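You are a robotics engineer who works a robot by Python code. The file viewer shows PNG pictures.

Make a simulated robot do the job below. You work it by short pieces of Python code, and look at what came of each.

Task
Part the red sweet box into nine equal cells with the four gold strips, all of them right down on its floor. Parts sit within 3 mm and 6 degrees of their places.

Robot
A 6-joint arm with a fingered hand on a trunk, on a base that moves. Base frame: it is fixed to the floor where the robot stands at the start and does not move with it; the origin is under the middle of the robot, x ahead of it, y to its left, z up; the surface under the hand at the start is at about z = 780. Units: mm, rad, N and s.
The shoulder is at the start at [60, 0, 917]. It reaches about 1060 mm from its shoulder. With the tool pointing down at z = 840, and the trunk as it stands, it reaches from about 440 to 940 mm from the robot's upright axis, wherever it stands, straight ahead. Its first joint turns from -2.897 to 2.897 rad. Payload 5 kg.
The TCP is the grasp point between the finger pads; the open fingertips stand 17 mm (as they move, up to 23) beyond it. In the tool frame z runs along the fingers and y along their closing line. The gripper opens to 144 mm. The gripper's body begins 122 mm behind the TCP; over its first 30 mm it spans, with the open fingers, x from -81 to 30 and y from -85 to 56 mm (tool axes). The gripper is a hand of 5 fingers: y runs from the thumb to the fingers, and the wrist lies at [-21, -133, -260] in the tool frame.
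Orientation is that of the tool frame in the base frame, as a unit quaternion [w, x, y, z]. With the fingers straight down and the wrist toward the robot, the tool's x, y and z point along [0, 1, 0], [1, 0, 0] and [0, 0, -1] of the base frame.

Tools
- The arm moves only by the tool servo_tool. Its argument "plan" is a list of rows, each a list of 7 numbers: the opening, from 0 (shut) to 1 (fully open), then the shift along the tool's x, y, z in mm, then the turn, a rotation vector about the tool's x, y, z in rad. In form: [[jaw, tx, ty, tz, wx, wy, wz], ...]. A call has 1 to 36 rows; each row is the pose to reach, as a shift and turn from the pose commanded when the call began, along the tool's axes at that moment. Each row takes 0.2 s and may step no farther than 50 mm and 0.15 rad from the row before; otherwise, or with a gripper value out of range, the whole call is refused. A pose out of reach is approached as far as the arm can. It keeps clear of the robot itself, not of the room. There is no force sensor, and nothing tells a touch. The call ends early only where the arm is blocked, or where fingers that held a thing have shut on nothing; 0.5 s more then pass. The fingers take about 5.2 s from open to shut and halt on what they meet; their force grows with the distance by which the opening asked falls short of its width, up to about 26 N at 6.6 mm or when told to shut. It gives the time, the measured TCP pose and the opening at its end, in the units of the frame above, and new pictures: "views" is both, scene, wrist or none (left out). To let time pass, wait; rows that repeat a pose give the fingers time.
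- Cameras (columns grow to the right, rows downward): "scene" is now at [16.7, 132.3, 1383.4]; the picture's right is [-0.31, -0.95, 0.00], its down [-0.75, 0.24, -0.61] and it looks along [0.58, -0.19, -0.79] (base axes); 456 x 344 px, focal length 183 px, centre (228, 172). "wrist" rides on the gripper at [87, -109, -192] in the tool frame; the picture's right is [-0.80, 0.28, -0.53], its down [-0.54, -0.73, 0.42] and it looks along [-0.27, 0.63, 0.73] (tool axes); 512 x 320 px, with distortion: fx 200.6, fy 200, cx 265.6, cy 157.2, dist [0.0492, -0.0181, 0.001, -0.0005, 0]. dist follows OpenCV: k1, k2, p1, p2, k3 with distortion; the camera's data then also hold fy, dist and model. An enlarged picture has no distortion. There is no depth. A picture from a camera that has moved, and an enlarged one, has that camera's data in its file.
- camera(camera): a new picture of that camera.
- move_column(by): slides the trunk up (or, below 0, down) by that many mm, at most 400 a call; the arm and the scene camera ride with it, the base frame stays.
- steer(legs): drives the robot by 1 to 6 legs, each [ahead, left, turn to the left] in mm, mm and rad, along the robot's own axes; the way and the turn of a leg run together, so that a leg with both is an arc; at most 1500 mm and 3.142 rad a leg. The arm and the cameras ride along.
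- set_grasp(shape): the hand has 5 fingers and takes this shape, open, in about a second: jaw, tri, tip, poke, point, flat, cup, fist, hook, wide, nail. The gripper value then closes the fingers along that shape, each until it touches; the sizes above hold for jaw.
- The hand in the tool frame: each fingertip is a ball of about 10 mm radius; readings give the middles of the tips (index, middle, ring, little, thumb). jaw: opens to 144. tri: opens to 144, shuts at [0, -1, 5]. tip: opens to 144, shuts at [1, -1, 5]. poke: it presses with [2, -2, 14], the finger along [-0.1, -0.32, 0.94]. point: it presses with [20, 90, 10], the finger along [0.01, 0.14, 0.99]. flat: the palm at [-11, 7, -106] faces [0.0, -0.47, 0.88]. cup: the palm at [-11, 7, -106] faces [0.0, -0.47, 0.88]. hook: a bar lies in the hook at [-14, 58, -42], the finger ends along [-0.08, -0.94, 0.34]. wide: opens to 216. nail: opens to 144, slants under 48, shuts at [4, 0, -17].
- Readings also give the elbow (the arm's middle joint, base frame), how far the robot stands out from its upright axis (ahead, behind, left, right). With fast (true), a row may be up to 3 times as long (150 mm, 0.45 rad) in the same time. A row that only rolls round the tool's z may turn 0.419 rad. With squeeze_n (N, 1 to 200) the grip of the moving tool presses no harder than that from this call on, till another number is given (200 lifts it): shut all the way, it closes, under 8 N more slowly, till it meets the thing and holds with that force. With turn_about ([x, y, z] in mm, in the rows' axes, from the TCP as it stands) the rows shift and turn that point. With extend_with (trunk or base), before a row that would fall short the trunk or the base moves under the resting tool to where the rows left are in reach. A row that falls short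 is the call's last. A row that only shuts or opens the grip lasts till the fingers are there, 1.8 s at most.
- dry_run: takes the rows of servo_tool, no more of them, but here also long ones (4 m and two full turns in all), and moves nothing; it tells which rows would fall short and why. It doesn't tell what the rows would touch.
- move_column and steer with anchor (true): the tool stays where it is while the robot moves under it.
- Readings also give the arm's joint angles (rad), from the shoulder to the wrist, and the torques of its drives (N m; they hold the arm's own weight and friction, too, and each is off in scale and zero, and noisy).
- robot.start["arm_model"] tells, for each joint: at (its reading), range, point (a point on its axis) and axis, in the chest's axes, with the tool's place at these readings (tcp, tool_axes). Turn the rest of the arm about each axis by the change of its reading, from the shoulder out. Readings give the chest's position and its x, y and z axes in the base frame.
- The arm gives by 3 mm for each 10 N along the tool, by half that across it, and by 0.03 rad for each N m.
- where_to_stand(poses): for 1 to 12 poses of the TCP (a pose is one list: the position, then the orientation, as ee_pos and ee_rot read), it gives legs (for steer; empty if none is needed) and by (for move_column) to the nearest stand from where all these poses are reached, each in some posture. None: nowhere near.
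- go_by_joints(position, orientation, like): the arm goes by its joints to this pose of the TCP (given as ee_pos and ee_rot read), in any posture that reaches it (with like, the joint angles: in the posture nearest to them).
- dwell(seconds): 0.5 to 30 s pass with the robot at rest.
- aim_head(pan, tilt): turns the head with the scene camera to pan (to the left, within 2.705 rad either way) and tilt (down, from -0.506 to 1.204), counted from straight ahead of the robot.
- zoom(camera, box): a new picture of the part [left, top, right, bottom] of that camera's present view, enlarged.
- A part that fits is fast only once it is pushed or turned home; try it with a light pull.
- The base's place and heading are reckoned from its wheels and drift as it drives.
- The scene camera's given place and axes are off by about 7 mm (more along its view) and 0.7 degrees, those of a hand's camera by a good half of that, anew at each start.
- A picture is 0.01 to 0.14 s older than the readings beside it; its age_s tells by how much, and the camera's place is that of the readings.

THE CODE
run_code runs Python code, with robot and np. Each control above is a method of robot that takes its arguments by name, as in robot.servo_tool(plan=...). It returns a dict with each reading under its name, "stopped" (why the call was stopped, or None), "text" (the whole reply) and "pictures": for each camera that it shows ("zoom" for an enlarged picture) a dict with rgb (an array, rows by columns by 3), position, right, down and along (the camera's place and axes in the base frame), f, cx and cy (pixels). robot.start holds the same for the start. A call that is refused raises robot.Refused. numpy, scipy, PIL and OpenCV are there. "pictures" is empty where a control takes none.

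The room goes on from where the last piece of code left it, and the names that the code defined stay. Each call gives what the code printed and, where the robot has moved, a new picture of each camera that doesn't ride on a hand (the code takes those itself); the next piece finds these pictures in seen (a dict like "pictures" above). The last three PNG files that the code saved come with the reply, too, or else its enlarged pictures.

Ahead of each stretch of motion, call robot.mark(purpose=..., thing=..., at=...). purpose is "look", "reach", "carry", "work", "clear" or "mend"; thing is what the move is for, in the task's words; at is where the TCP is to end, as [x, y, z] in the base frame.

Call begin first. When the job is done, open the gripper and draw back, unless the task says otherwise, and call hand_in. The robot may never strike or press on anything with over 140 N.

Request:
begin()

```text
The code runs in /workdir/runs/start0.
clock: 0.0
ee_pos: [545.8, 126.8, 1093.5]
ee_rot: [0.0, 0.707, 0.707, 0.0]
opening: 143.6
shape: jaw
fingertips: [[9.5, 80.8, 5.5], [-16.3, 82.1, 5.9], [-38.6, 82.9, -0.1], [-61.3, 80.2, -25.4], [-0.2, -83.4, 3.2]]
joint angles: [-0.288, -0.211, 0.0, 1.674, -0.543, 1.25, -0.017]
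joint torques: [-0.82, -15.21, 1.65, -17.72, -0.42, -2.36, 0.02]
elbow: [26.7, -10.8, 1273.3]
trunk travel left (down, up): [-326.0, 264.0]
robot x, y, heading: [-1.1, -1.0, -0.005]
stands out: [654.0, 319.0, 319.0, 319.0]
chest position: [-0.6, 0.7, 916.4]
chest axes: [[1.0, 0.0, -0.0005], [0.0, 1.0, -0.0006], [0.0005, 0.0006, 1.0]]
head pan, tilt: [-0.311, 0.913]
at 0 s; pictures: scene
```

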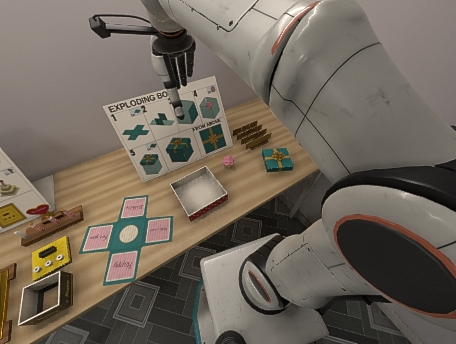

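```python
print(robot.start.keys())
print(robot.start['text'])
print(robot.start['arm_model'])
from PIL import Image
def save(p,name):
    Image.fromarray(p['rgb']).save(name)
r=robot.zoom(camera='scene',box=[150,100,310,230])
print(r['text'])
z1=r['pictures']['zoom']; print({k:v for k,v in z1.items() if k!='rgb'}, z1['rgb'].shape)
save(z1,'z1.png')
r=robot.zoom(camera='scene',box=[220,105,296,162])
z2=r['pictures']['zoom'];save(z2,'z2.png')
r=robot.camera(camera='wrist')
w=r['pictures']['wrist'];save(w,'w.png');print({k:v for k,v in w.items() if k!='rgb'})
```

```text
dict_keys(['stopped', 'text', 'clock', 'ee_pos', 'ee_rot', 'opening', 'shape', 'fingertips', 'joint angles', 'joint torques', 'elbow', 'trunk travel left (down, up)', 'robot x, y, heading', 'stands out', 'chest position', 'chest axes', 'head pan, tilt', 'pictures', 'arm_model'])
clock: 0.0
ee_pos: [545.8, 126.8, 1093.5]
ee_rot: [0.0, 0.707, 0.707, 0.0]
opening: 143.6
shape: jaw
fingertips: [[9.5, 80.8, 5.5], [-16.3, 82.1, 5.9], [-38.6, 82.9, -0.1], [-61.3, 80.2, -25.4], [-0.2, -83.4, 3.2]]
joint angles: [-0.288, -0.211, 0.0, 1.674, -0.543, 1.25, -0.017]
joint torques: [-0.82, -15.21, 1.65, -17.72, -0.42, -2.36, 0.02]
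elbow: [26.7, -10.8, 1273.3]
trunk travel left (down, up): [-326.0, 264.0]
robot x, y, heading: [-1.1, -1.0, -0.005]
stands out: [654.0, 319.0, 319.0, 319.0]
chest position: [-0.6, 0.7, 916.4]
chest axes: [[1.0, 0.0, -0.0005], [0.0, 1.0, -0.0006], [0.0005, 0.0006, 1.0]]
head pan, tilt: [-0.311, 0.913]
{'at': [-0.2878, -0.21188, 0.0, 1.67342, -0.54227, 1.24966, -0.0178], 'range': [[-2.86234, 2.86234], [-1.46608, 2.05949], [0.0, 0.0], [0.03491, 2.56563], [-2.86234, 2.86234], [-2.86234, 2.86234], [-3.00197, 3.00197]], 'point': [[59.7, -0.5, -171.4], [59.6, -0.6, 0.3], [38.1, -7.0, 104.0], [24.8, -11.0, 354.3], [145.8, 24.7, 407.6], [411.7, 103.4, 438.2], [453.9, 103.5, 382.3]], 'axis': [[0.0005, 0.0006, -1.0], [-0.2838, 0.9589, 0.0005], [0.0, 0.0, 0.0], [-0.2838, 0.9589, 0.0005], [0.9531, 0.282, 0.1096], [0.3131, 0.8664, -0.3891], [0.6022, 0.0011, -0.7984]], 'slides': [False, False, False, False, False, False, False], 'tcp': [545.2, 125.1, 178.0], 'tool_axes': [[-0.0004, 1.0, 0.0012], [1.0, 0.0004, 0.0005], [0.0005, 0.0012, -1.0]]}
2.65 times; it has an f, cx and cy of its own
{'position': array([  16.7,  132.3, 1383.4]), 'right': array([-3.053e-01, -9.523e-01,  7.000e-04]), 'down': array([-0.7537,  0.2411, -0.6114]), 'along': array([ 0.582 , -0.1872, -0.7913]), 'f': 484.1, 'cx': 222.7, 'cy': 190.5, 'age_s': 0.044} (344, 456, 3)
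{'position': array([ 437.7,  213.6, 1285.8]), 'right': array([ 0.2848, -0.7958,  0.5343]), 'down': array([-0.726 , -0.5431, -0.4219]), 'along': array([ 0.626 , -0.2677, -0.7324]), 'f': 200.6, 'cx': 265.6, 'cy': 157.2, 'fy': 200.0, 'dist': array([ 0.0492, -0.0181,  0.001 , -0.0005,  0.    ]), 'model': 'radial', 'age_s': 0.024}
at 0 s; pictures: z1.png, z2.png, w.png
```

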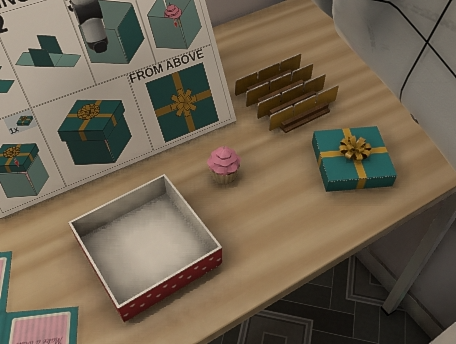

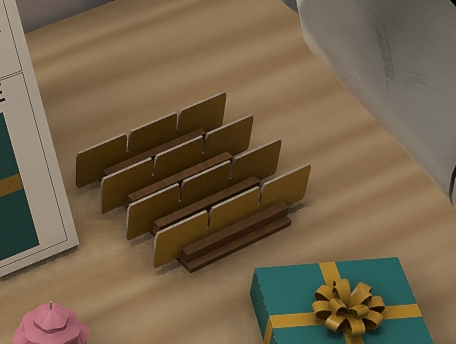

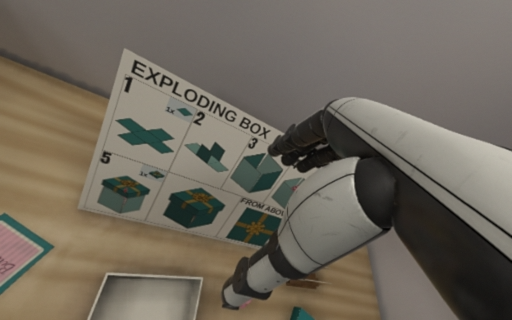

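```python
import cv2
def up(p,name,s=2):
    im=cv2.resize(p['rgb'],None,fx=s,fy=s,interpolation=cv2.INTER_CUBIC)
    Image.fromarray(im).save(name)
def zm(cam,box):
    r=robot.zoom(camera=cam,box=box); return r['pictures']['zoom']
z2=zm('scene',[228,116,278,154]); up(z2,'z2.png',3)
z3=zm('scene',[160,160,240,222]); up(z3,'z3.png',3)
print({k:v for k,v in z2.items() if k!='rgb'},z2['rgb'].shape)
print({k:v for k,v in z3.items() if k!='rgb'},z3['rgb'].shape)
s0=robot.camera(camera='scene')['pictures']['scene']; up(s0,'s0.png',3)
```

```text
{'position': array([  16.7,  132.3, 1383.4]), 'right': array([-3.053e-01, -9.523e-01,  7.000e-04]), 'down': array([-0.7537,  0.2411, -0.6114]), 'along': array([ 0.582 , -0.1872, -0.7913]), 'f': 1656.1, 'cx': 1.7, 'cy': 506.9, 'age_s': 0.044} (344, 456, 3)
{'position': array([  16.7,  132.3, 1383.4]), 'right': array([-3.053e-01, -9.523e-01,  7.000e-04]), 'down': array([-0.7537,  0.2411, -0.6114]), 'along': array([ 0.582 , -0.1872, -0.7913]), 'f': 1015.1, 'cx': 383.4, 'cy': 66.6, 'age_s': 0.044} (344, 456, 3)
at 0 s; pictures: z2.png, z3.png, s0.png
```

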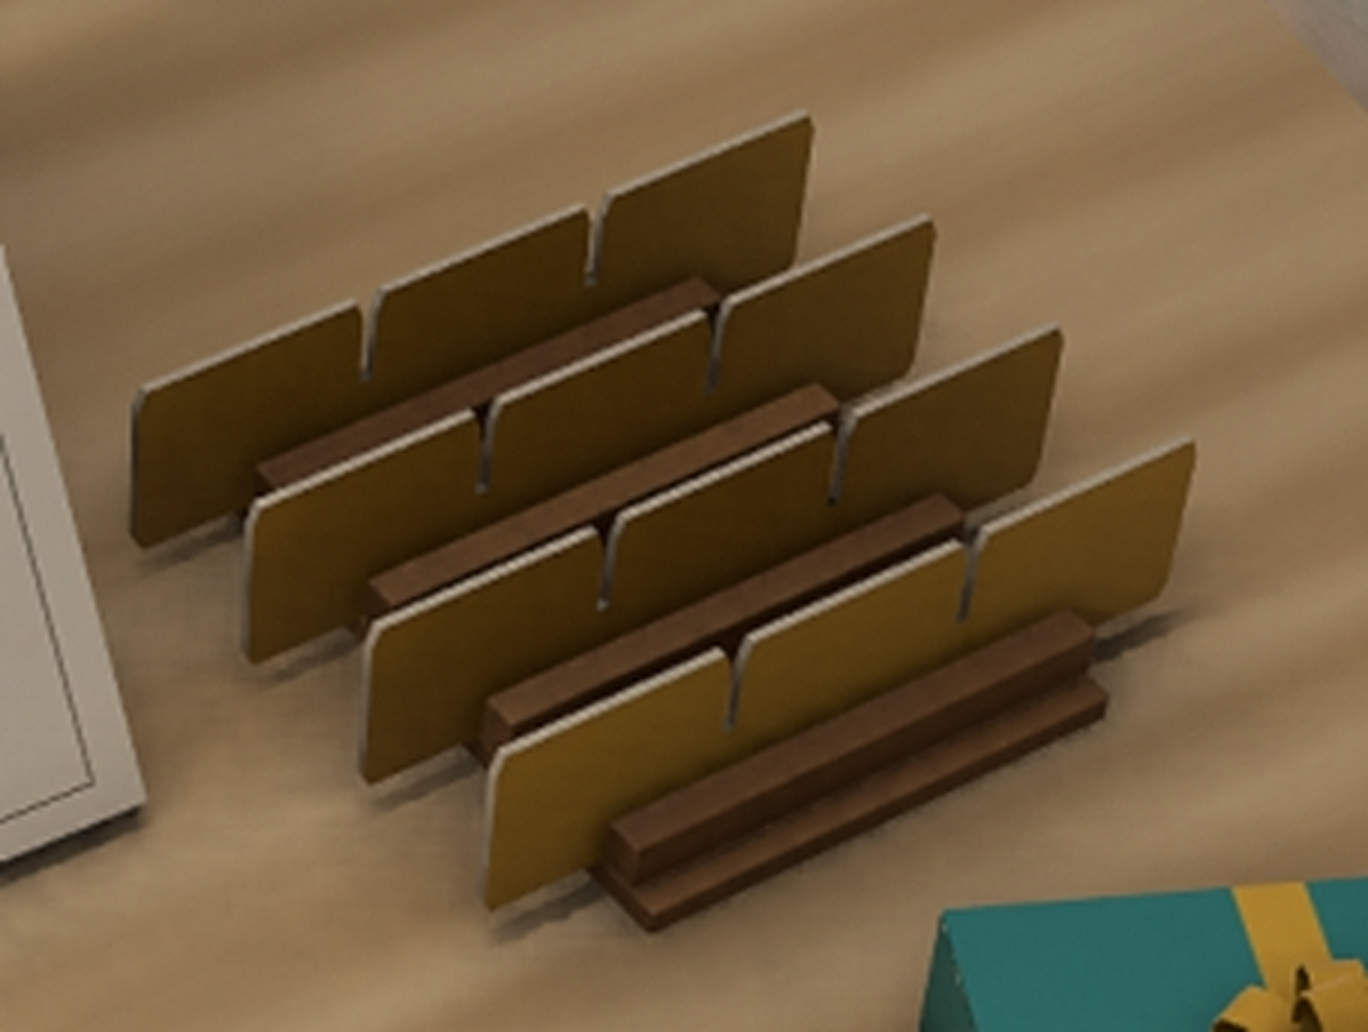

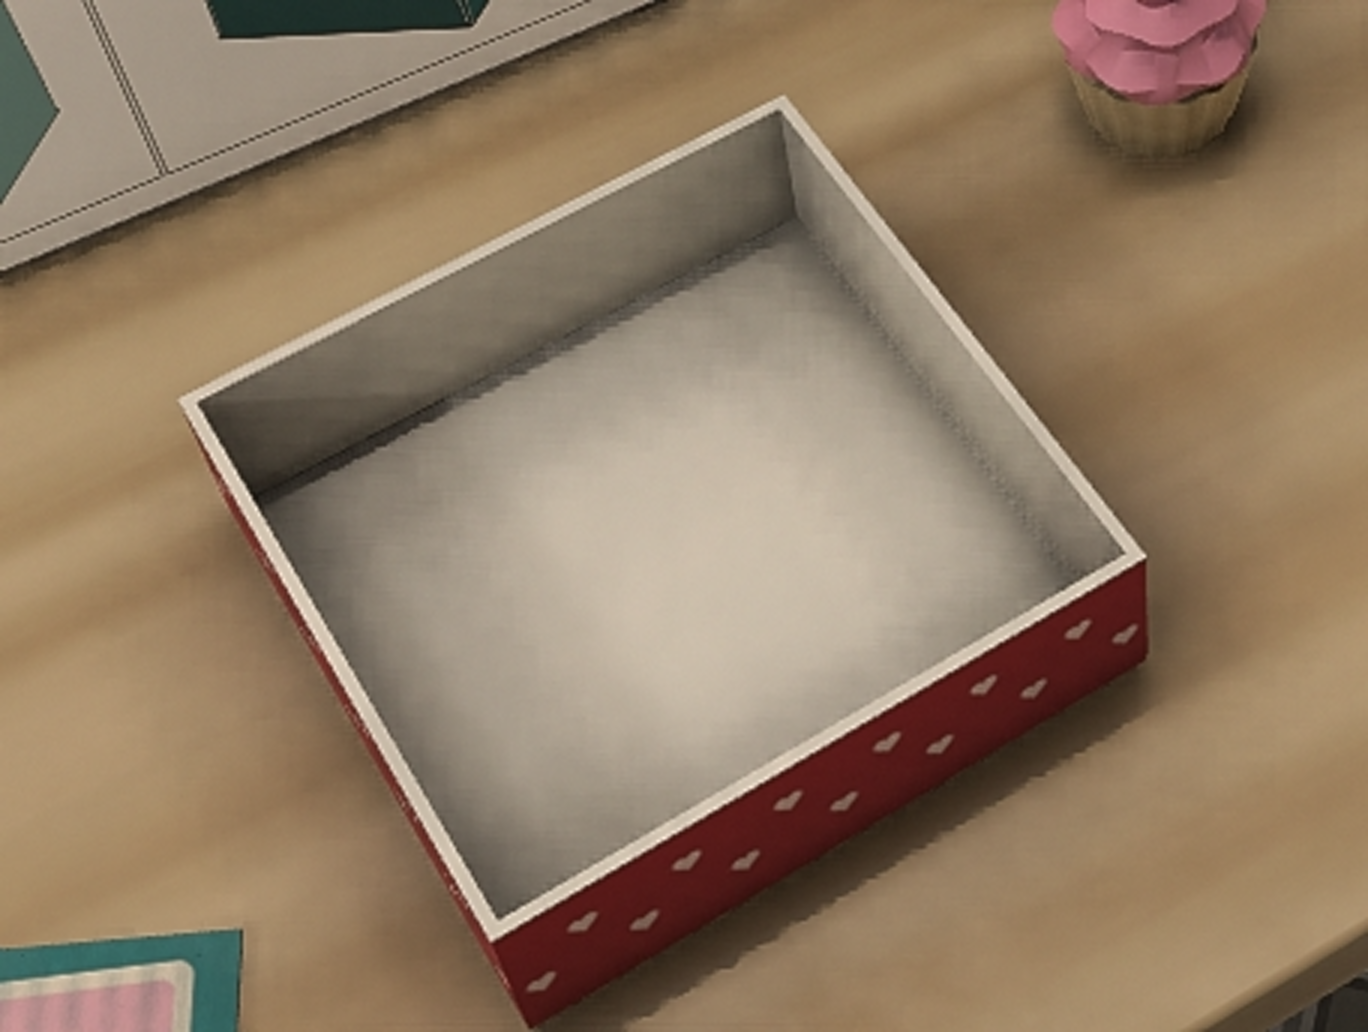

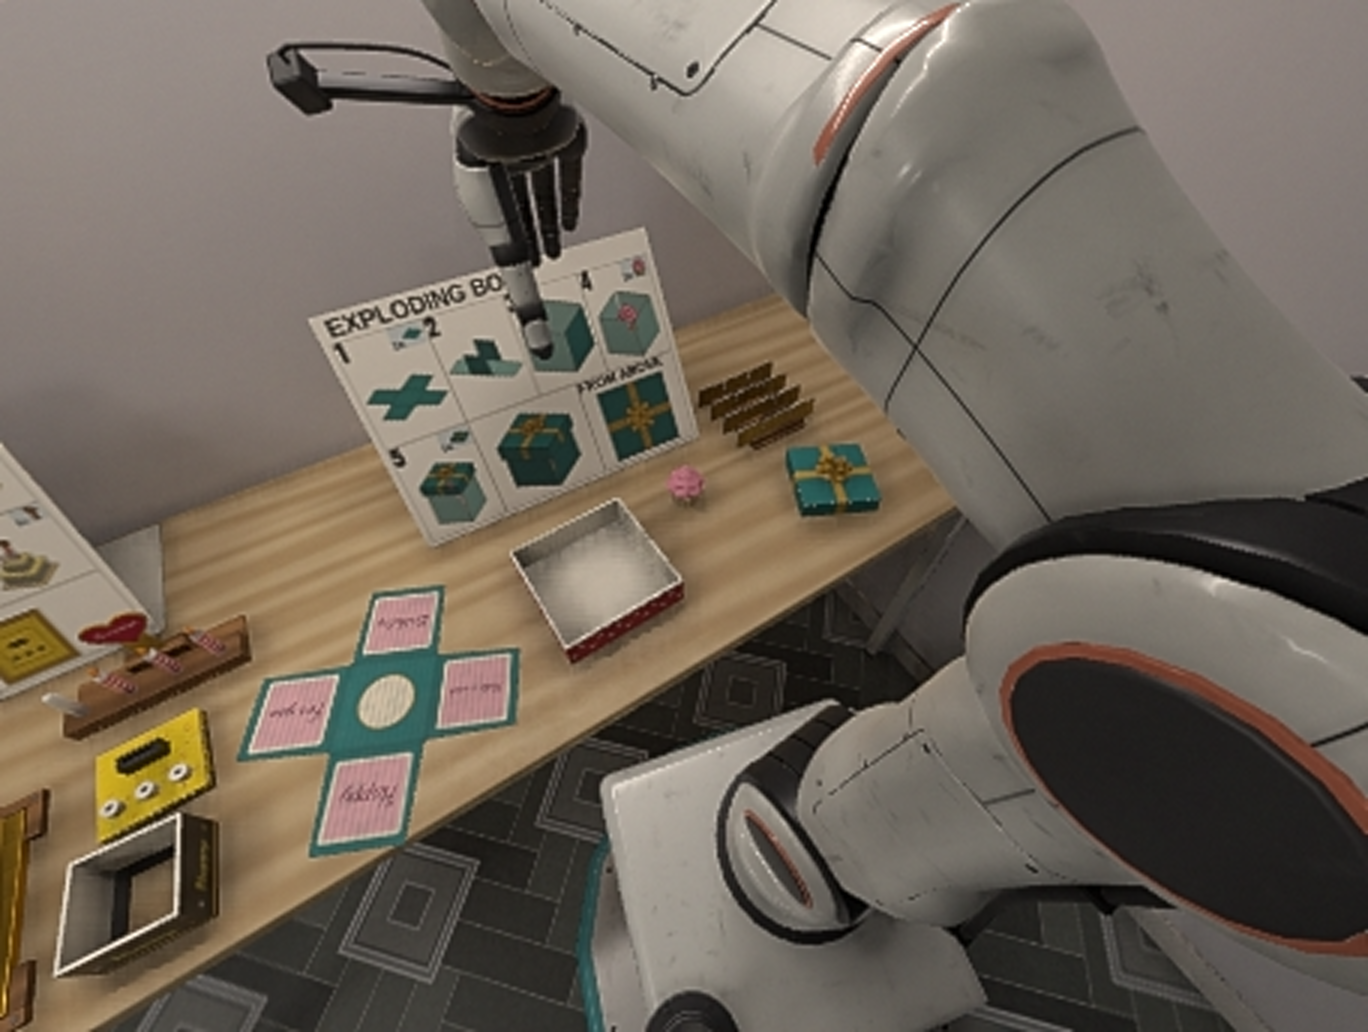

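```python
def ray(p,u,v,s=1):
    u=(u+0.5)/s-0.5; v=(v+0.5)/s-0.5
    if 'dist' in p and p.get('dist') is not None:
        K=np.array([[p['f'],0,p['cx']],[0,p['fy'],p['cy']],[0,0,1]])
        x,y=cv2.undistortPoints(np.array([[[u,v]]],float),K,np.array(p['dist']))[0,0]
    else:
        x=(u-p['cx'])/p['f']; y=(v-p['cy'])/p['f']
    d=p['along']+x*p['right']+y*p['down']
    return np.array(p['position']),d/np.linalg.norm(d)
def onz(p,u,v,z,s=1):
    o,d=ray(p,u,v,s); return o+d*(z-o[2])/d[2]
def proj(p,X,s=1):
    X=np.atleast_2d(X)-p['position']
    c=np.stack([X@p['right'],X@p['down'],X@p['along']],1)
    if 'dist' in p and p.get('dist') is not None:
        K=np.array([[p['f'],0,p['cx']],[0,p['fy'],p['cy']],[0,0,1]])
        uv=cv2.projectPoints(c,np.zeros(3),np.zeros(3),K,np.array(p['dist']))[0][:,0]
    else:
        uv=c[:,:2]/c[:,2:]*p['f']+[p['cx'],p['cy']]
    return (uv+0.5)*s-0.5
def height(p,top,bot,z0,s):
    B=onz(p,*bot,z0,s); o,d=ray(p,*top,s)
    t=((B-o)[:2]@d[:2])/(d[:2]@d[:2]); return B,o+t*d
np.set_printoptions(precision=2,suppress=True)
print(height(z3,(494,940),(531,1027),780,3))
print(height(z3,(1146,556),(1146,657),780,3))
for zt in (825,830):
    C=np.array([onz(z3,*q,zt,3) for q in [(180,402),(783,96),(1146,556),(494,940)]])
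    print(C,[np.linalg.norm(C[i]-C[i-1]) for i in range(4)])
    C=np.array([onz(z3,*q,zt,3) for q in [(197,403),(779,109),(1128,552),(499,920)]])
    print(C,[np.linalg.norm(C[i]-C[i-1]) for i in range(4)])
print('rack',onz(z2,652,932,780,3),onz(z2,1106,715,780,3))
print(height(z2,(652,912),(652,932),780,3))
for zt in (825,830):
  for a,b in [((495,752),(1195,437)),((372,625),(1060,325)),((250,505),(933,215)),((138,388),(810,112))]:
    A=onz(z2,*a,zt,3);B=onz(z2,*b,zt,3);print(A,B,np.linalg.norm(A-B))
print(height(z2,(492,752),(487,912),785,3))
for n,q in dict(sheetL=(432,546),sheetR=(697,436),cup=(686,503),lid=(800,516),lid2=(880,512),edge1=(400,850),edge2=(950,512),back=(165,522),back2=(780,297)).items(): print(n,onz(s0,*q,780,3))
```

```text
(array([293.84, 177.78, 780.  ]), array([293.79, 178.09, 823.27]))
(array([337.65,  30.16, 780.  ]), array([337.64,  30.13, 823.67]))
[[439.28 221.19 825.  ]
 [484.13  74.05 825.  ]
 [336.88  30.38 825.  ]
 [292.93 177.95 825.  ]] [np.float64(152.60048421924762), np.float64(153.82572885613783), np.float64(153.59553040002658), np.float64(153.97973018700245)]
[[437.87 217.66 825.  ]
 [480.52  75.9  825.  ]
 [338.99  33.72 825.  ]
 [296.77 176.27 825.  ]] [np.float64(147.04098608332606), np.float64(148.03861140137508), np.float64(147.68322987293408), np.float64(148.6653860615814)]
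[[435.5  220.4  830.  ]
 [479.95  74.57 830.  ]
 [334.01  31.29 830.  ]
 [290.46 177.54 830.  ]] [np.float64(151.2340758720123), np.float64(152.44834947884434), np.float64(152.22021225532723), np.float64(152.6009718579641)]
[[434.1  216.89 830.  ]
 [476.37  76.4  830.  ]
 [336.1   34.61 830.  ]
 [294.27 175.88 830.  ]] [np.float64(145.72435834260864), np.float64(146.71305076919947), np.float64(146.36085138195142), np.float64(147.33421319211882)]
rack [ 547.16 -152.86  780.  ] [ 572.06 -248.97  780.  ]
(array([ 547.16, -152.86,  780.  ]), array([ 547.39, -152.43,  784.68]))
[ 552.82 -122.85  825.  ] [ 588.55 -264.83  825.  ] 146.40847772195167
[ 587.11 -114.42  825.  ] [ 622.71 -255.6   825.  ] 145.59164096627978
[ 621.29 -105.17  825.  ] [ 657.4  -247.08  825.  ] 146.43730135687105
[655.73 -96.88 825.  ] [ 691.48 -238.06  825.  ] 145.63988941015322
[ 548.02 -120.57  830.  ] [ 583.43 -261.28  830.  ] 145.09751355896861
[ 582.   -112.21  830.  ] [ 617.28 -252.12  830.  ] 144.28799088599433
[ 615.87 -103.04  830.  ] [ 651.66 -243.68  830.  ] 145.12607910260115
[650.01 -94.83 830.  ] [ 685.44 -234.74  830.  ] 144.33580730583603
(array([ 555.56, -125.84,  785.  ]), array([ 556.42, -124.03,  821.4 ]))
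sheetL [516.84 326.1  780.  ]
sheetR [607.67 -77.39 780.  ]
cup [483.95 -19.45 780.  ]
lid [ 413.39 -163.45  780.  ]
lid2 [ 385.72 -273.18  780.  ]
edge1 [163.65 367.78 780.  ]
edge2 [ 355.83 -366.56  780.  ]
back [670.74 675.14 780.  ]
back2 [ 935.37 -363.59  780.  ]
at 0 s; pictures: none, as the robot has not moved
```

```python
from scipy.spatial.transform import Rotation as Rot
from scipy.optimize import least_squares
AM=robot.start['arm_model']
q0=np.array(AM['at']);PT=np.array(AM['point']);AX=np.array(AM['axis']);RG=np.array(AM['range'])
def fk(q,pts=False):
    R=np.eye(3);t=np.zeros(3);P=[]
    for i in range(7):
        P.append(R@PT[i]+t)
        if i==2: continue
        Ri=Rot.from_rotvec(AX[i]/np.linalg.norm(AX[i])*(q[i]-q0[i])).as_matrix()
        t=t+R@(PT[i]-Ri@PT[i]);R=R@Ri
    p=R@np.array(AM['tcp'])+t;T=R@np.array(AM['tool_axes']).T
    return (p,T,np.array(P)) if pts else (p,T)
IDX=[0,1,3,4,5,6]
def ik(p,R,qs,chest=np.array([0,0,916.4]),head=0):
    Rc=Rot.from_euler('z',head).as_matrix()
    p=Rc.T@(p-chest);R=Rc.T@R
    def f(x):
        q=np.zeros(7);q[IDX]=x;a,T=fk(q)
        return np.r_[a-p,300*Rot.from_matrix(T@R.T).as_rotvec()]
    s=least_squares(f,np.clip(np.array(qs)[IDX],RG[IDX,0]+1e-4,RG[IDX,1]-1e-4),bounds=(RG[IDX,0],RG[IDX,1]))
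    q=np.zeros(7);q[IDX]=s.x;return q,np.linalg.norm(s.fun)
R0=np.array([[0,1,0],[1,0,0],[0,0,-1.]]).T
def ori(yaw,lean=0,pitch=0):
    # lean>0: hand body leans to tool +x
    return Rot.from_euler('z',yaw,degrees=True).as_matrix()@R0@Rot.from_euler('y',-lean,degrees=True).as_matrix()@Rot.from_euler('x',pitch,degrees=True).as_matrix()
print(ori(0,45))
a=zm('scene',[243,134,263,152]); up(a,'a.png',2)
b=zm('scene',[258,126,276,144]); up(b,'b.png',2)
c=zm('scene',[95,65,255,190]); up(c,'c.png',3)
# sheet top
for q,b0 in [((310,320),np.array([516.84,326.1])),((645,228),np.array([607.67,-77.39]))]:
    o,d=ray(s0,*q,3); l=np.array([516.84-607.67,326.1+77.39]);l/=np.linalg.norm(l)
    t=((b0-o[:2])@l)/(d[:2]@l);print(o+t*d)
```

```text
[[ 0.    1.    0.  ]
 [ 0.71  0.   -0.71]
 [-0.71  0.   -0.71]]
[ 640.47  353.93 1047.04]
[ 746.56  -46.12 1041.28]
at 0 s; pictures: a.png, b.png, c.png
```

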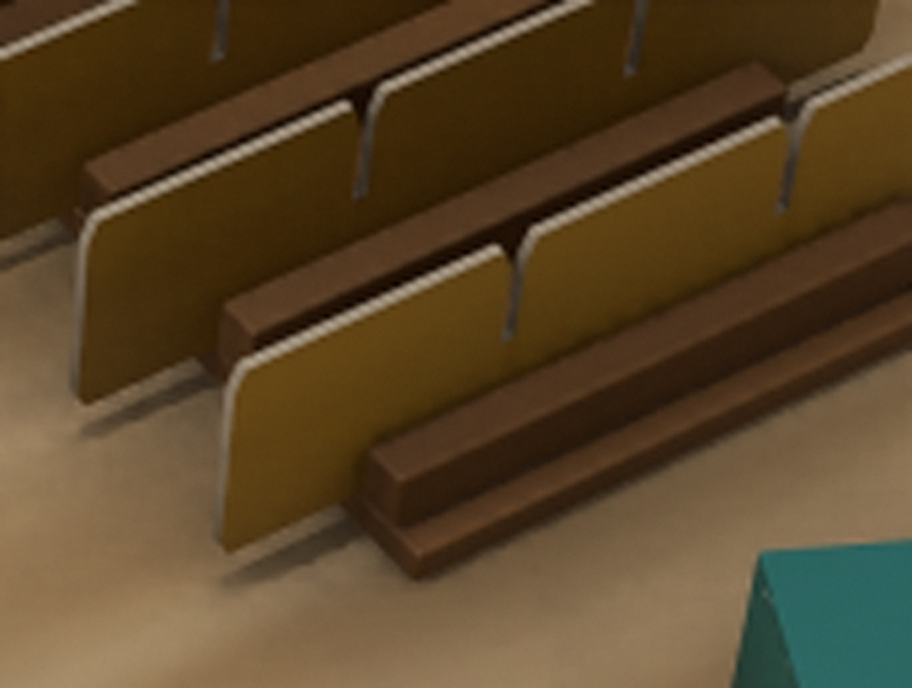

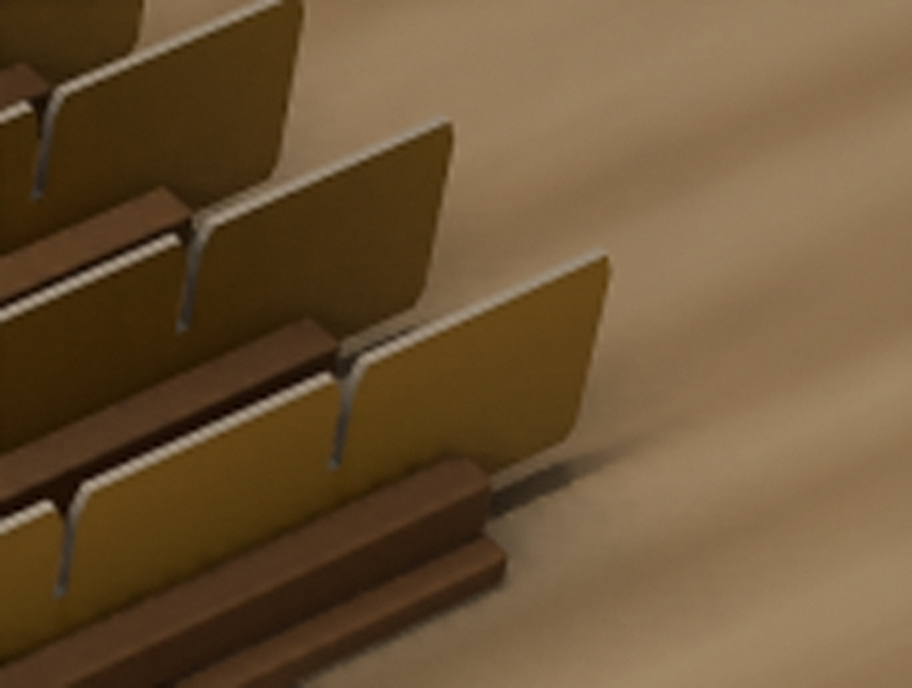

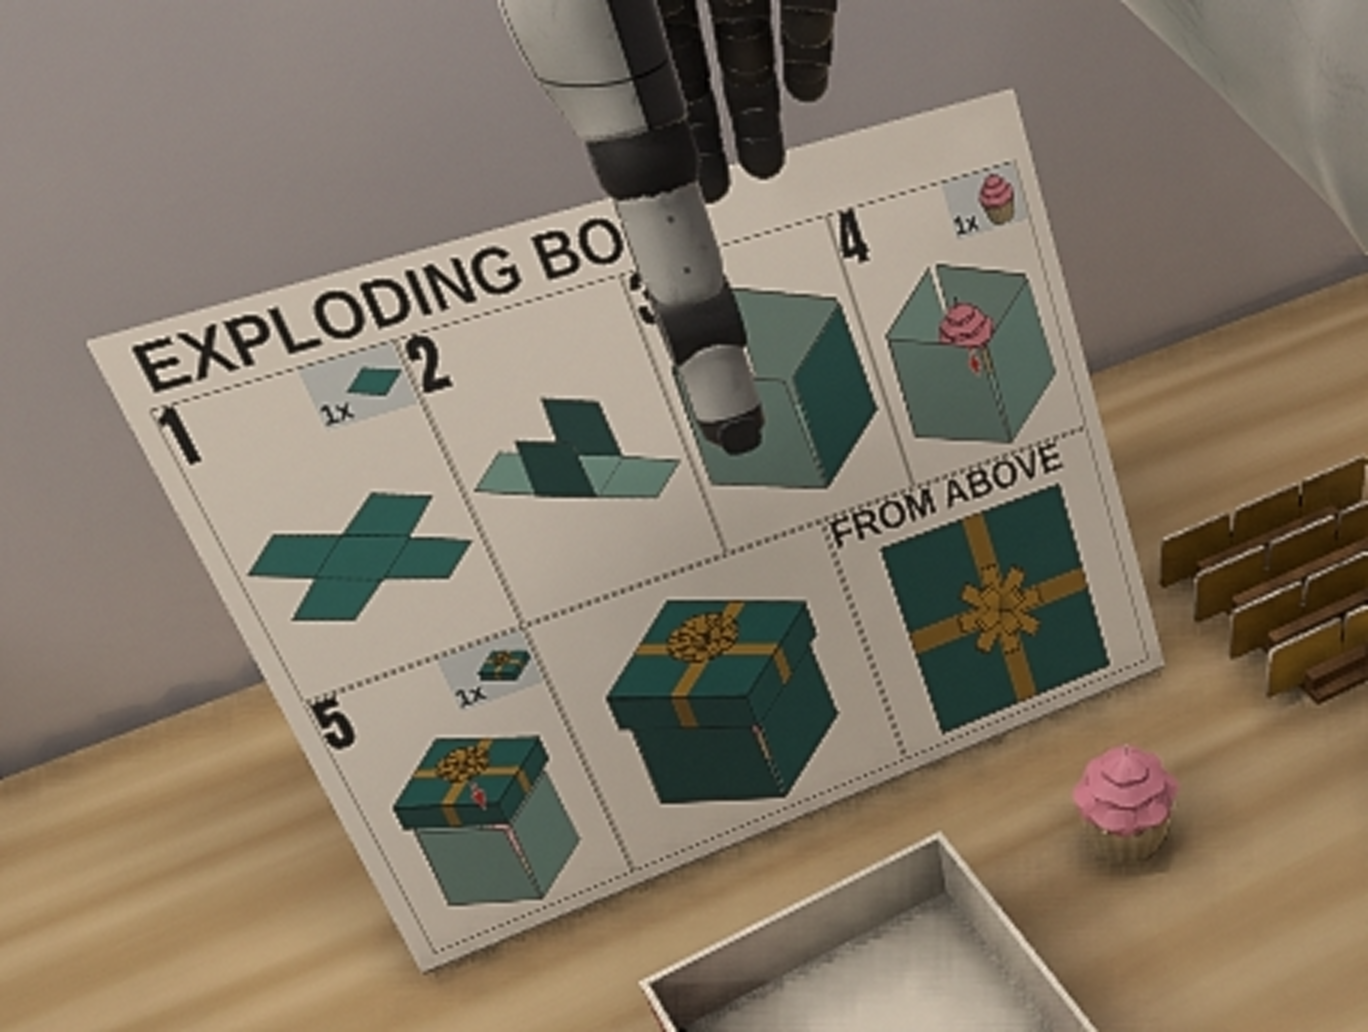

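```python
print(height(a,(415,558),(415,579),780,2))
print(height(a,(398,482),(398,527),785,2))
print(onz(a,398,482,795,2),onz(a,368,450,795,2))
print(height(a,(233,366),(222,557),785,2))
print(height(b,(610,255),(567,440),785,2))
ez=np.array([0,0,1.])
def nl(y): y=np.radians(y); return np.array([np.cos(y),np.sin(y),0]),np.array([-np.sin(y),np.cos(y),0])
n,l=nl(14.2)
S=[np.array([572,-194.5,812])+35.5*i*n for i in range(4)]
bn,bl=nl(16.7);BC=np.array([389,126,810.])
def chain(poses,chest,head=0,q=q0):
    out=[];pp,Rp=fk(q);Rc=Rot.from_euler('z',head).as_matrix();pp=Rc@pp+chest;Rp=Rc@Rp
    for name,p,R in poses:
        rv=Rot.from_matrix(Rp.T@R).as_rotvec();me=0;m6=9
        for s in np.linspace(0,1,9)[1:]:
            q,e=ik(pp+(p-pp)*s,Rp@Rot.from_rotvec(rv*s).as_matrix(),q,chest,head);me=max(me,e);m6=min(m6,abs(q[5]))
        pp,Rp=p,R
        P=fk(q,True)[2]@Rc.T+chest
        print(f'{name:10s}',q[IDX],round(e,1),round(me,1),round(m6,2),'elb',P[3].round(),'wr',P[5].round())
poses=[('S4',S[3],ori(14.2)),('boxfar',BC+24.5*bn,ori(16.7)),('boxnear',BC-24.5*bn,ori(16.7)),
('g1',S[0]-50*l,ori(14.2,-30)),('r1',S[0]+95*ez,ori(14.2,60)),('g2',S[0]+46*ez,ori(14.2,-75)),('up',S[0]+146*ez,ori(14.2,0)),
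('ins+',BC+24.5*bl,ori(106.7,15)),('ins+',BC-24.5*bl,ori(106.7,15)),('ins0',BC-24.5*bn,ori(16.7,15)),('ins-',BC+24.5*bl,ori(-73.3,15)),('ins-',BC-24.5*bl,ori(-73.3,15))]
for ch in ([0,0,916.4],[0,0,766],[-100,-100,916.4],[-80,-100,800]):
    print(ch);chain(poses,np.array(ch))
```

```text
(array([ 547.02, -152.4 ,  780.  ]), array([ 547.23, -152.02,  784.17]))
(array([ 552.99, -151.67,  785.  ]), array([ 553.41, -150.88,  793.82]))
[ 552.33 -150.32  795.  ] [ 559.61 -148.68  795.  ]
(array([ 555.07, -125.48,  785.  ]), array([ 555.64, -124.27,  821.96]))
(array([ 591.99, -267.85,  785.  ]), array([ 592.15, -267.62,  820.56]))
[0, 0, 916.4]
S4         [ 0.42  0.36  1.71  0.47  0.75 -1.32] 0.0 0.0 0.74 elb [ 206.  -66. 1234.] wr [ 551. -222. 1072.]
boxfar     [-0.31 -0.46  2.57 -0.15  0.47 -0.07] 6.8 6.8 0.43 elb [ -56.  -38. 1251.] wr [ 299.   77. 1075.]
boxnear    [-0.32 -0.54  2.57 -0.2   0.65 -0.12] 35.9 35.9 0.49 elb [ -82.  -48. 1240.] wr [ 284.   74. 1096.]
g1         [ 0.77  0.57  1.51  0.43  1.48 -1.64] 0.0 24.0 0.64 elb [ 221. -157. 1193.] wr [ 491. -420. 1027.]
r1         [ 0.06 -0.17  2.38 -2.04  0.61  0.77] 0.0 0.0 0.24 elb [  40.    0. 1272.] wr [ 390.  -19. 1056.]
g2         [ 0.82  0.88  1.32  0.38  2.2  -1.64] 0.0 0.0 0.31 elb [ 262. -217. 1113.] wr [ 506. -476.  905.]
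up         [ 0.57  0.03  1.75  0.26  1.12 -1.36] 0.0 0.0 1.12 elb [ 103.  -28. 1269.] wr [ 448. -248. 1218.]
ins+       [-0.03 -0.23  2.41  0.46  1.26 -2.72] 0.0 0.0 1.15 elb [  17.   -2. 1270.] wr [ 375.    8. 1067.]
ins+       [ 0.11 -0.18  2.37  0.38  1.36 -2.84] 0.0 0.0 1.28 elb [  34.    2. 1272.] wr [ 390.  -39. 1067.]
ins0       [-0.65 -0.5   2.57 -0.88  0.82  0.5 ] 29.7 38.0 0.59 elb [ -50.  -83. 1245.] wr [ 254.  146. 1087.]
ins-       [-0.72  0.11  2.06 -1.05  1.82  1.51] 0.0 14.9 0.96 elb [ 117.   51. 1264.] wr [ 388.  291. 1067.]
ins-       [-0.62  0.06  2.11 -1.07  1.75  1.47] 0.0 0.0 1.75 elb [ 109.   35. 1267.] wr [ 403.  244. 1067.]
[0, 0, 766]
S4         [ 0.42  0.26  1.47  0.18  1.1  -1.16] 0.0 0.0 1.04 elb [ 176.  -53. 1098.] wr [ 551. -222. 1072.]
boxfar     [-0.31 -0.6   2.29 -0.27  0.94 -0.22] 0.0 0.0 0.91 elb [-101.  -53. 1080.] wr [ 291.   74. 1070.]
boxnear    [-0.32 -0.77  2.38 -0.3   1.03 -0.24] 0.0 0.0 0.95 elb [-147.  -69. 1048.] wr [ 244.   60. 1070.]
g1         [ 0.77  0.46  1.3   0.27  1.76 -1.51] 0.0 0.0 1.04 elb [ 197. -134. 1066.] wr [ 491. -420. 1027.]
r1         [ 0.06 -0.33  2.14 -1.33  0.64 -0.05] 0.0 0.0 0.59 elb [ -17.    3. 1114.] wr [ 390.  -19. 1056.]
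g2         [ 0.82  0.69  1.25  0.33  2.36 -1.5 ] 0.0 0.0 0.66 elb [ 234. -187. 1015.] wr [ 506. -476.  905.]
up         [ 0.57  0.06  1.36  0.03  1.52 -1.29] 0.0 0.0 1.52 elb [ 111.  -33. 1117.] wr [ 448. -248. 1218.]
ins+       [-0.03 -0.38  2.15  0.21  1.64 -2.56] 0.0 0.0 1.52 elb [ -34.   -3. 1110.] wr [ 375.    8. 1067.]
ins+       [ 0.11 -0.33  2.11  0.15  1.75 -2.72] 0.0 0.0 1.66 elb [ -17.    8. 1114.] wr [ 390.  -39. 1067.]
ins0       [-0.65 -0.72  2.37 -0.83  1.17  0.12] 0.0 0.0 0.97 elb [-103. -125. 1057.] wr [ 224.  125. 1067.]
ins-       [-0.72 -0.02  1.82 -1.34  2.31  1.06] 0.0 0.0 1.32 elb [  83.   20. 1121.] wr [ 388.  291. 1067.]
ins-       [-0.62 -0.07  1.87 -1.33  2.22  1.03] 0.0 0.0 2.22 elb [  70.    7. 1122.] wr [ 403.  244. 1067.]
[-100, -100, 916.4]
S4         [ 0.2   0.53  1.46  0.29  0.71 -0.95] 0.0 0.0 0.71 elb [ 168. -143. 1202.] wr [ 551. -222. 1072.]
boxfar     [-0.49 -0.07  2.25 -0.45  0.4   0.39] 0.0 0.0 0.38 elb [ -27.  -93. 1272.] wr [ 291.   74. 1070.]
boxnear    [-0.51 -0.2   2.38 -0.5   0.41  0.44] 0.0 0.0 0.4 elb [ -69. -117. 1271.] wr [ 244.   60. 1070.]
g1         [ 0.54  0.62  1.43  0.54  1.31 -1.41] 0.0 0.0 0.36 elb [ 164. -223. 1181.] wr [ 491. -420. 1027.]
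r1         [-0.19  0.12  2.07 -1.87  0.83  0.6 ] 0.0 0.0 0.42 elb [  40.  -85. 1263.] wr [ 390.  -19. 1056.]
g2         [ 0.6   0.91  1.27  0.65  1.96 -1.43] 0.0 0.0 0.49 elb [ 209. -272. 1104.] wr [ 506. -476.  905.]
up         [ 0.29  0.17  1.59  0.16  0.99 -1.  ] 0.0 0.0 0.99 elb [  55. -130. 1258.] wr [ 448. -248. 1218.]
ins+       [-0.26  0.09  2.08  0.55  1.1  -2.5 ] 0.0 0.0 0.98 elb [  26.  -83. 1266.] wr [ 375.    8. 1067.]
ins+       [-0.14  0.1   2.07  0.5   1.19 -2.6 ] 0.0 0.0 1.11 elb [  32.  -90. 1265.] wr [ 390.  -39. 1067.]
ins0       [-0.71 -0.14  2.32 -1.06  0.69  0.81] 0.0 0.0 0.32 elb [ -47. -106. 1272.] wr [ 224.  125. 1067.]
ins-       [-0.74  0.47  1.56 -1.13  1.99  1.37] 0.0 0.0 0.88 elb [ 104.   31. 1214.] wr [ 388.  291. 1067.]
ins-       [-0.66  0.42  1.64 -1.13  1.91  1.36] 0.0 0.0 1.91 elb [ 102.   10. 1224.] wr [ 403.  244. 1067.]
[-80, -100, 800]
S4         [ 0.21  0.4   1.36  0.11  0.96 -0.89] 0.0 0.0 0.94 elb [ 150. -137. 1111.] wr [ 551. -222. 1072.]
boxfar     [-0.51 -0.24  2.11 -0.42  0.76  0.16] 0.0 0.0 0.72 elb [ -61. -124. 1153.] wr [ 291.   74. 1070.]
boxnear    [-0.55 -0.38  2.23 -0.45  0.79  0.19] 0.0 0.0 0.76 elb [-103. -151. 1143.] wr [ 244.   60. 1070.]
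g1         [ 0.56  0.48  1.36  0.41  1.5  -1.31] 0.0 0.0 0.75 elb [ 147. -205. 1097.] wr [ 491. -420. 1027.]
r1         [-0.2  -0.06  1.97 -1.56  0.87  0.17] 0.0 0.0 0.69 elb [  -2.  -97. 1156.] wr [ 390.  -19. 1056.]
g2         [ 0.62  0.7   1.31  0.61  2.04 -1.32] 0.0 0.0 0.75 elb [ 190. -251. 1045.] wr [ 506. -476.  905.]
up         [ 0.3   0.13  1.36 -0.01  1.31 -0.99] 0.0 0.0 1.31 elb [  61. -126. 1146.] wr [ 448. -248. 1218.]
ins+       [-0.27 -0.09  1.97  0.35  1.34 -2.34] 0.0 0.0 1.27 elb [ -12.  -99. 1156.] wr [ 375.    8. 1067.]
ins+       [-0.15 -0.08  1.96  0.32  1.43 -2.46] 0.0 0.0 1.35 elb [  -8.  -99. 1156.] wr [ 390.  -39. 1067.]
ins0       [-0.75 -0.31  2.18 -0.9   1.    0.42] 0.0 0.0 0.7 elb [ -72. -149. 1149.] wr [ 224.  125. 1067.]
ins-       [-0.76  0.35  1.45 -1.35  2.35  1.07] 0.0 0.0 1.17 elb [  93.    8. 1120.] wr [ 388.  291. 1067.]
ins-       [-0.68  0.29  1.53 -1.32  2.25  1.07] 0.0 0.0 2.25 elb [  86.  -14. 1128.] wr [ 403.  244. 1067.]
at 0 s; pictures: none, as the robot has not moved
```

```python
import pickle
def q2R(q): return Rot.from_quat([q[1],q[2],q[3],q[0]]).as_matrix()
PIC={}
def snap(name,cam,box=None,s=2,show=True):
    r=robot.zoom(camera=cam,box=[float(x) for x in box]) if box is not None else robot.camera(camera=cam)
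    p=r['pictures']['zoom' if box is not None else cam]; p['cam']=cam; p['last']=LAST
    PIC[name]=p
    if show: up(p,name+'.png',s)
    return p
LAST={k:v for k,v in robot.start.items() if k!='pictures'}
for k,p in dict(s0=s0,z2=z2,z3=z3,c0=c).items(): p['cam']='scene';p['last']=LAST;PIC[k]=p
snap('w0','wrist',show=False)
p=snap('w0box','wrist',[90,245,210,320]);print({k:v for k,v in p.items() if k not in('rgb','last')},p['rgb'].shape)
snap('w0sheet','wrist',[20,40,340,240])
snap('s0hand','scene',[80,0,240,125],s=3)
r=robot.camera(camera='wrist');print(r.keys(),r['text'])
CP=np.array(robot.start['ee_pos']);CR=q2R(robot.start['ee_rot'])
def row(j,p,R): return [float(j)]+list(map(float,CR.T@(p-CP)))+list(map(float,Rot.from_matrix(CR.T@R).as_rotvec()))
print(robot.dry_run(plan=[row(0.2,p,R) for _,p,R in poses[:9]])['text'])
```

```text
{'position': array([ 437.7,  213.6, 1285.8]), 'right': array([ 0.28, -0.8 ,  0.53]), 'down': array([-0.73, -0.54, -0.42]), 'along': array([ 0.63, -0.27, -0.73]), 'f': 871.7, 'cx': 743.0, 'cy': -370.2, 'age_s': 0.024, 'cam': 'wrist'} (320, 512, 3)
dict_keys(['stopped', 'text', 'taken', 'pictures']) taken
would fall short: row 2, 3, 4 (row 2: joint 3 at its end (1 is at the shoulder); short by 26.0 mm and 0.0 rad; another posture of the arm reaches the last pose; with extend_with the robot looks for a place from which the rows are in reach)
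fingertips at the last pose, as now bent (base frame): [[365.0, 177.0, 804.0], [389.0, 185.0, 809.0], [408.0, 192.0, 821.0], [423.0, 193.0, 852.0], [421.0, 22.0, 808.0]]
at 0 s; pictures: scene, w0box.png, w0sheet.png, s0hand.png
```

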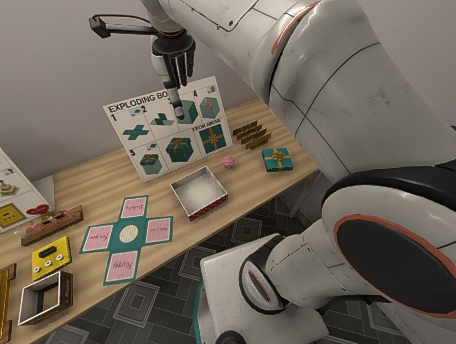

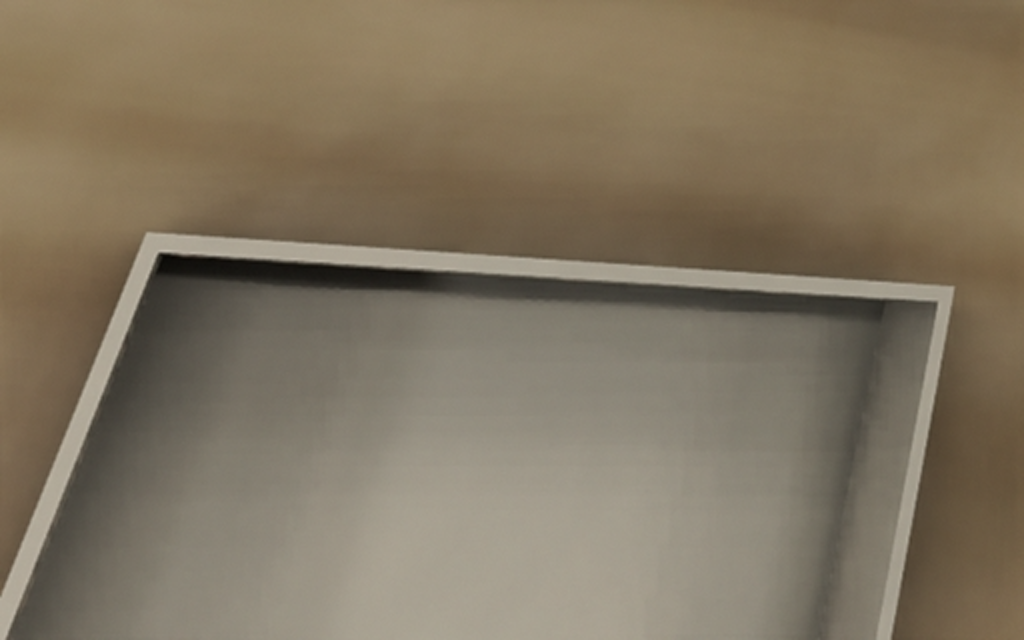

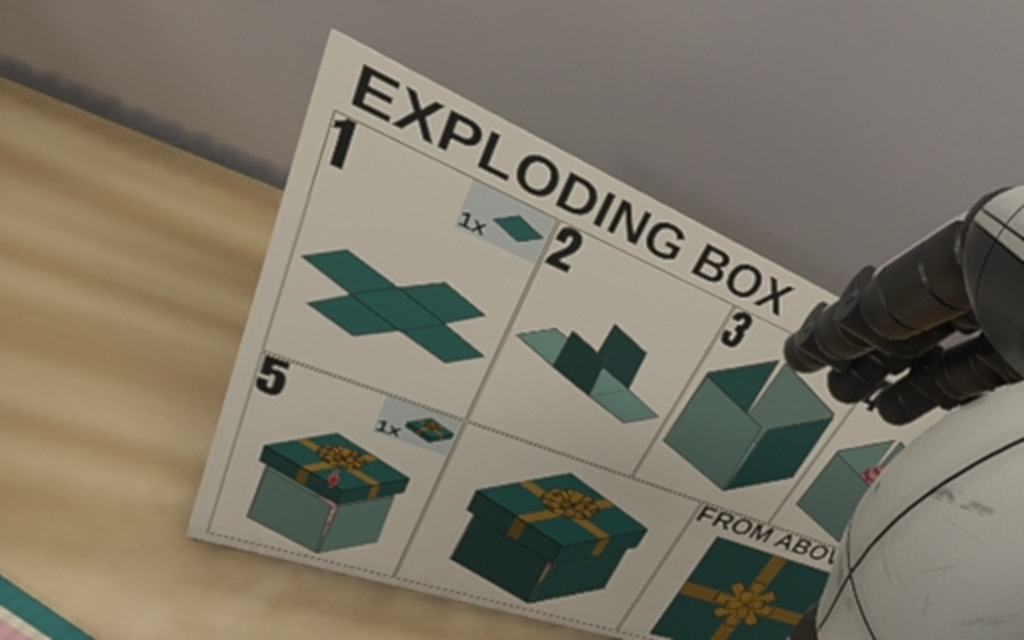

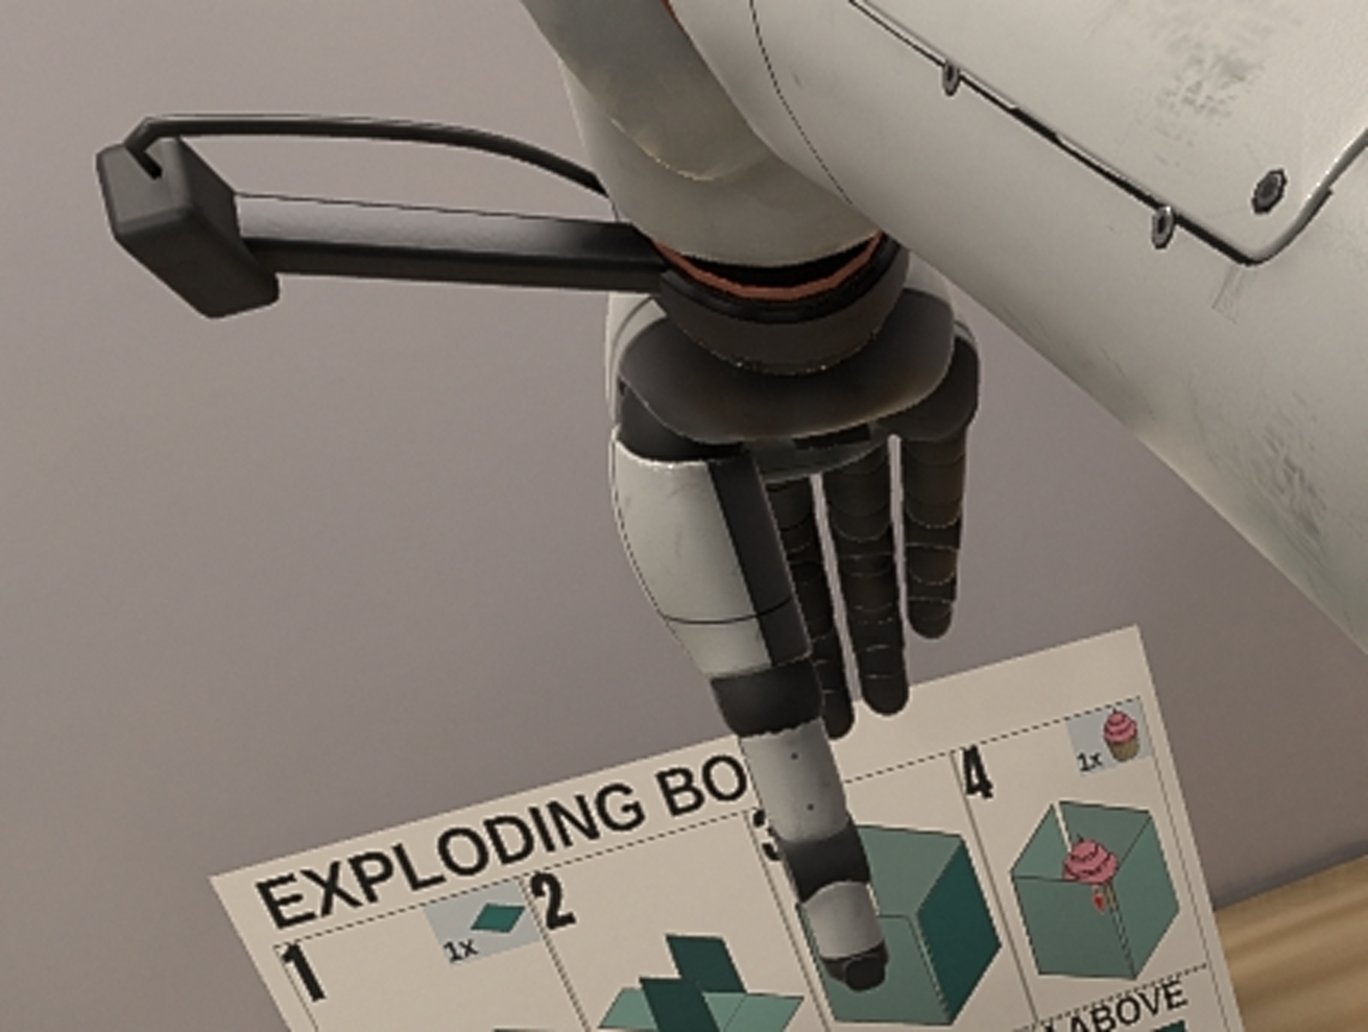

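```python
def tri(obs):
    A=np.zeros((3,3));B=np.zeros(3);rs=[]
    for p,u,v,s in obs:
        o,d=ray(p,u,v,s);M=np.eye(3)-np.outer(d,d);A+=M;B+=M@o;rs.append((o,M))
    X=np.linalg.solve(A,B);return X,[round(float(np.linalg.norm(M@(X-o))),2) for o,M in rs]
print(tri([(z3,180,402,3),(PIC['w0box'],147,232,2)]),tri([(z3,783,96,3),(PIC['w0box'],954,286,2)]))
print(tri([(c,87,340,3),(PIC['w0sheet'],331,29,2)]),tri([(c,424,970,3),(PIC['w0sheet'],186,537,2)]))
CJ=1.0
def upd(r,pr=True):
    global LAST
    LAST={k:v for k,v in r.items() if k!='pictures'}
    e=np.array(r['ee_pos'])-CP; w=np.degrees(Rot.from_matrix(CR.T@q2R(r['ee_rot'])).as_rotvec())
    if pr: print('t',r['clock'],'stop',r['stopped'],'pos',r['ee_pos'],'err',e,w,'open',r['opening'],'\n tips',r['fingertips'],'\n q',r['joint angles'],'tq',r['joint torques'],'chest',r['chest position'])
    return r
def rows_from(path):
    return [row(j,p,R) for j,p,R in path]
def run(path,**kw):
    global CP,CR,CJ
    r=robot.servo_tool(plan=rows_from(path),**kw)
    CJ,CP,CR=path[-1][0],np.array(path[-1][1],float),path[-1][2]
    if r['stopped']:
        print('STOPPED',r['text']);CP=np.array(r['ee_pos']);CR=q2R(r['ee_rot'])
    return upd(r)
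def ease(s): return 0.5-0.5*np.cos(np.pi*s)
def bez(P,s):
    P=[np.array(x,float) for x in P]
    while len(P)>1: P=[a*(1-s)+b*s for a,b in zip(P,P[1:])]
    return P[0]
def mk(p,R=None,j=None,N=8,via=(),start=None,rwin=(0,1)):
    j0,p0,Ra=start if start else (CJ,CP,CR)
    R=Ra if R is None else R; j=j0 if j is None else j
    rv=Rot.from_matrix(Ra.T@R).as_rotvec();out=[]
    for i in range(1,N+1):
        s=ease(i/N);sr=ease(np.clip((i/N-rwin[0])/(rwin[1]-rwin[0]),0,1))
        out.append((j,bez([p0,*via,p],s),Ra@Rot.from_rotvec(rv*sr).as_matrix()))
    return out
def mark(pu,th,at): robot.mark(purpose=pu,thing=th,at=[float(x) for x in at])
mark('reach','gold strip',S[3])
upd(robot.set_grasp(shape='tri'))
run(mk(np.array([*(S[3]-10*n)[:2],1075]),ori(14.2),0.14,N=20))
snap('w1','wrist');
```

```text
(array([439.04, 224.28, 824.72]), [3.07, 3.07]) (array([482.77,  74.74, 826.29]), [0.58, 0.58])
(array([ 667.46,  368.92, 1036.55]), [5.54, 5.54]) (array([507.91, 329.81, 787.44]), [4.77, 4.77])
t 0.9 stop None pos [546.8, 126.3, 1095.8] err [ 1.  -0.5  2.3] [ 0.   -0.16  0.  ] open 142.3 
 tips [[12.2, 81.2, 4.9], [-13.3, 82.5, 5.3], [-35.9, -10.3, -76.5], [-51.9, -13.0, -78.6], [-0.2, -83.4, 3.2]] 
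 q [-0.288, -0.211, 0.0, 1.67, -0.545, 1.251, -0.017] tq [-1.72, -15.28, 1.52, -18.06, -0.41, -2.38, 0.02] chest [-0.6, 0.7, 916.4]
t 6.0 stop None pos [665.4, -170.9, 1075.6] err [-0.15 -0.07  0.6 ] [0.16 0.02 0.14] open 19.2 
 tips [[13.6, 19.9, 5.4], [-13.4, 19.6, 6.3], [-34.7, -9.6, -79.9], [-51.9, -11.9, -88.1], [-0.4, -20.9, 3.7]] 
 q [0.435, 0.258, 0.0, 1.192, 0.012, 1.417, -1.141] tq [-1.18, -26.63, 0.98, -17.67, 1.65, -0.88, 0.02] chest [0.6, 0.4, 917.0]
at 6 s; pictures: scene, w1.png
```

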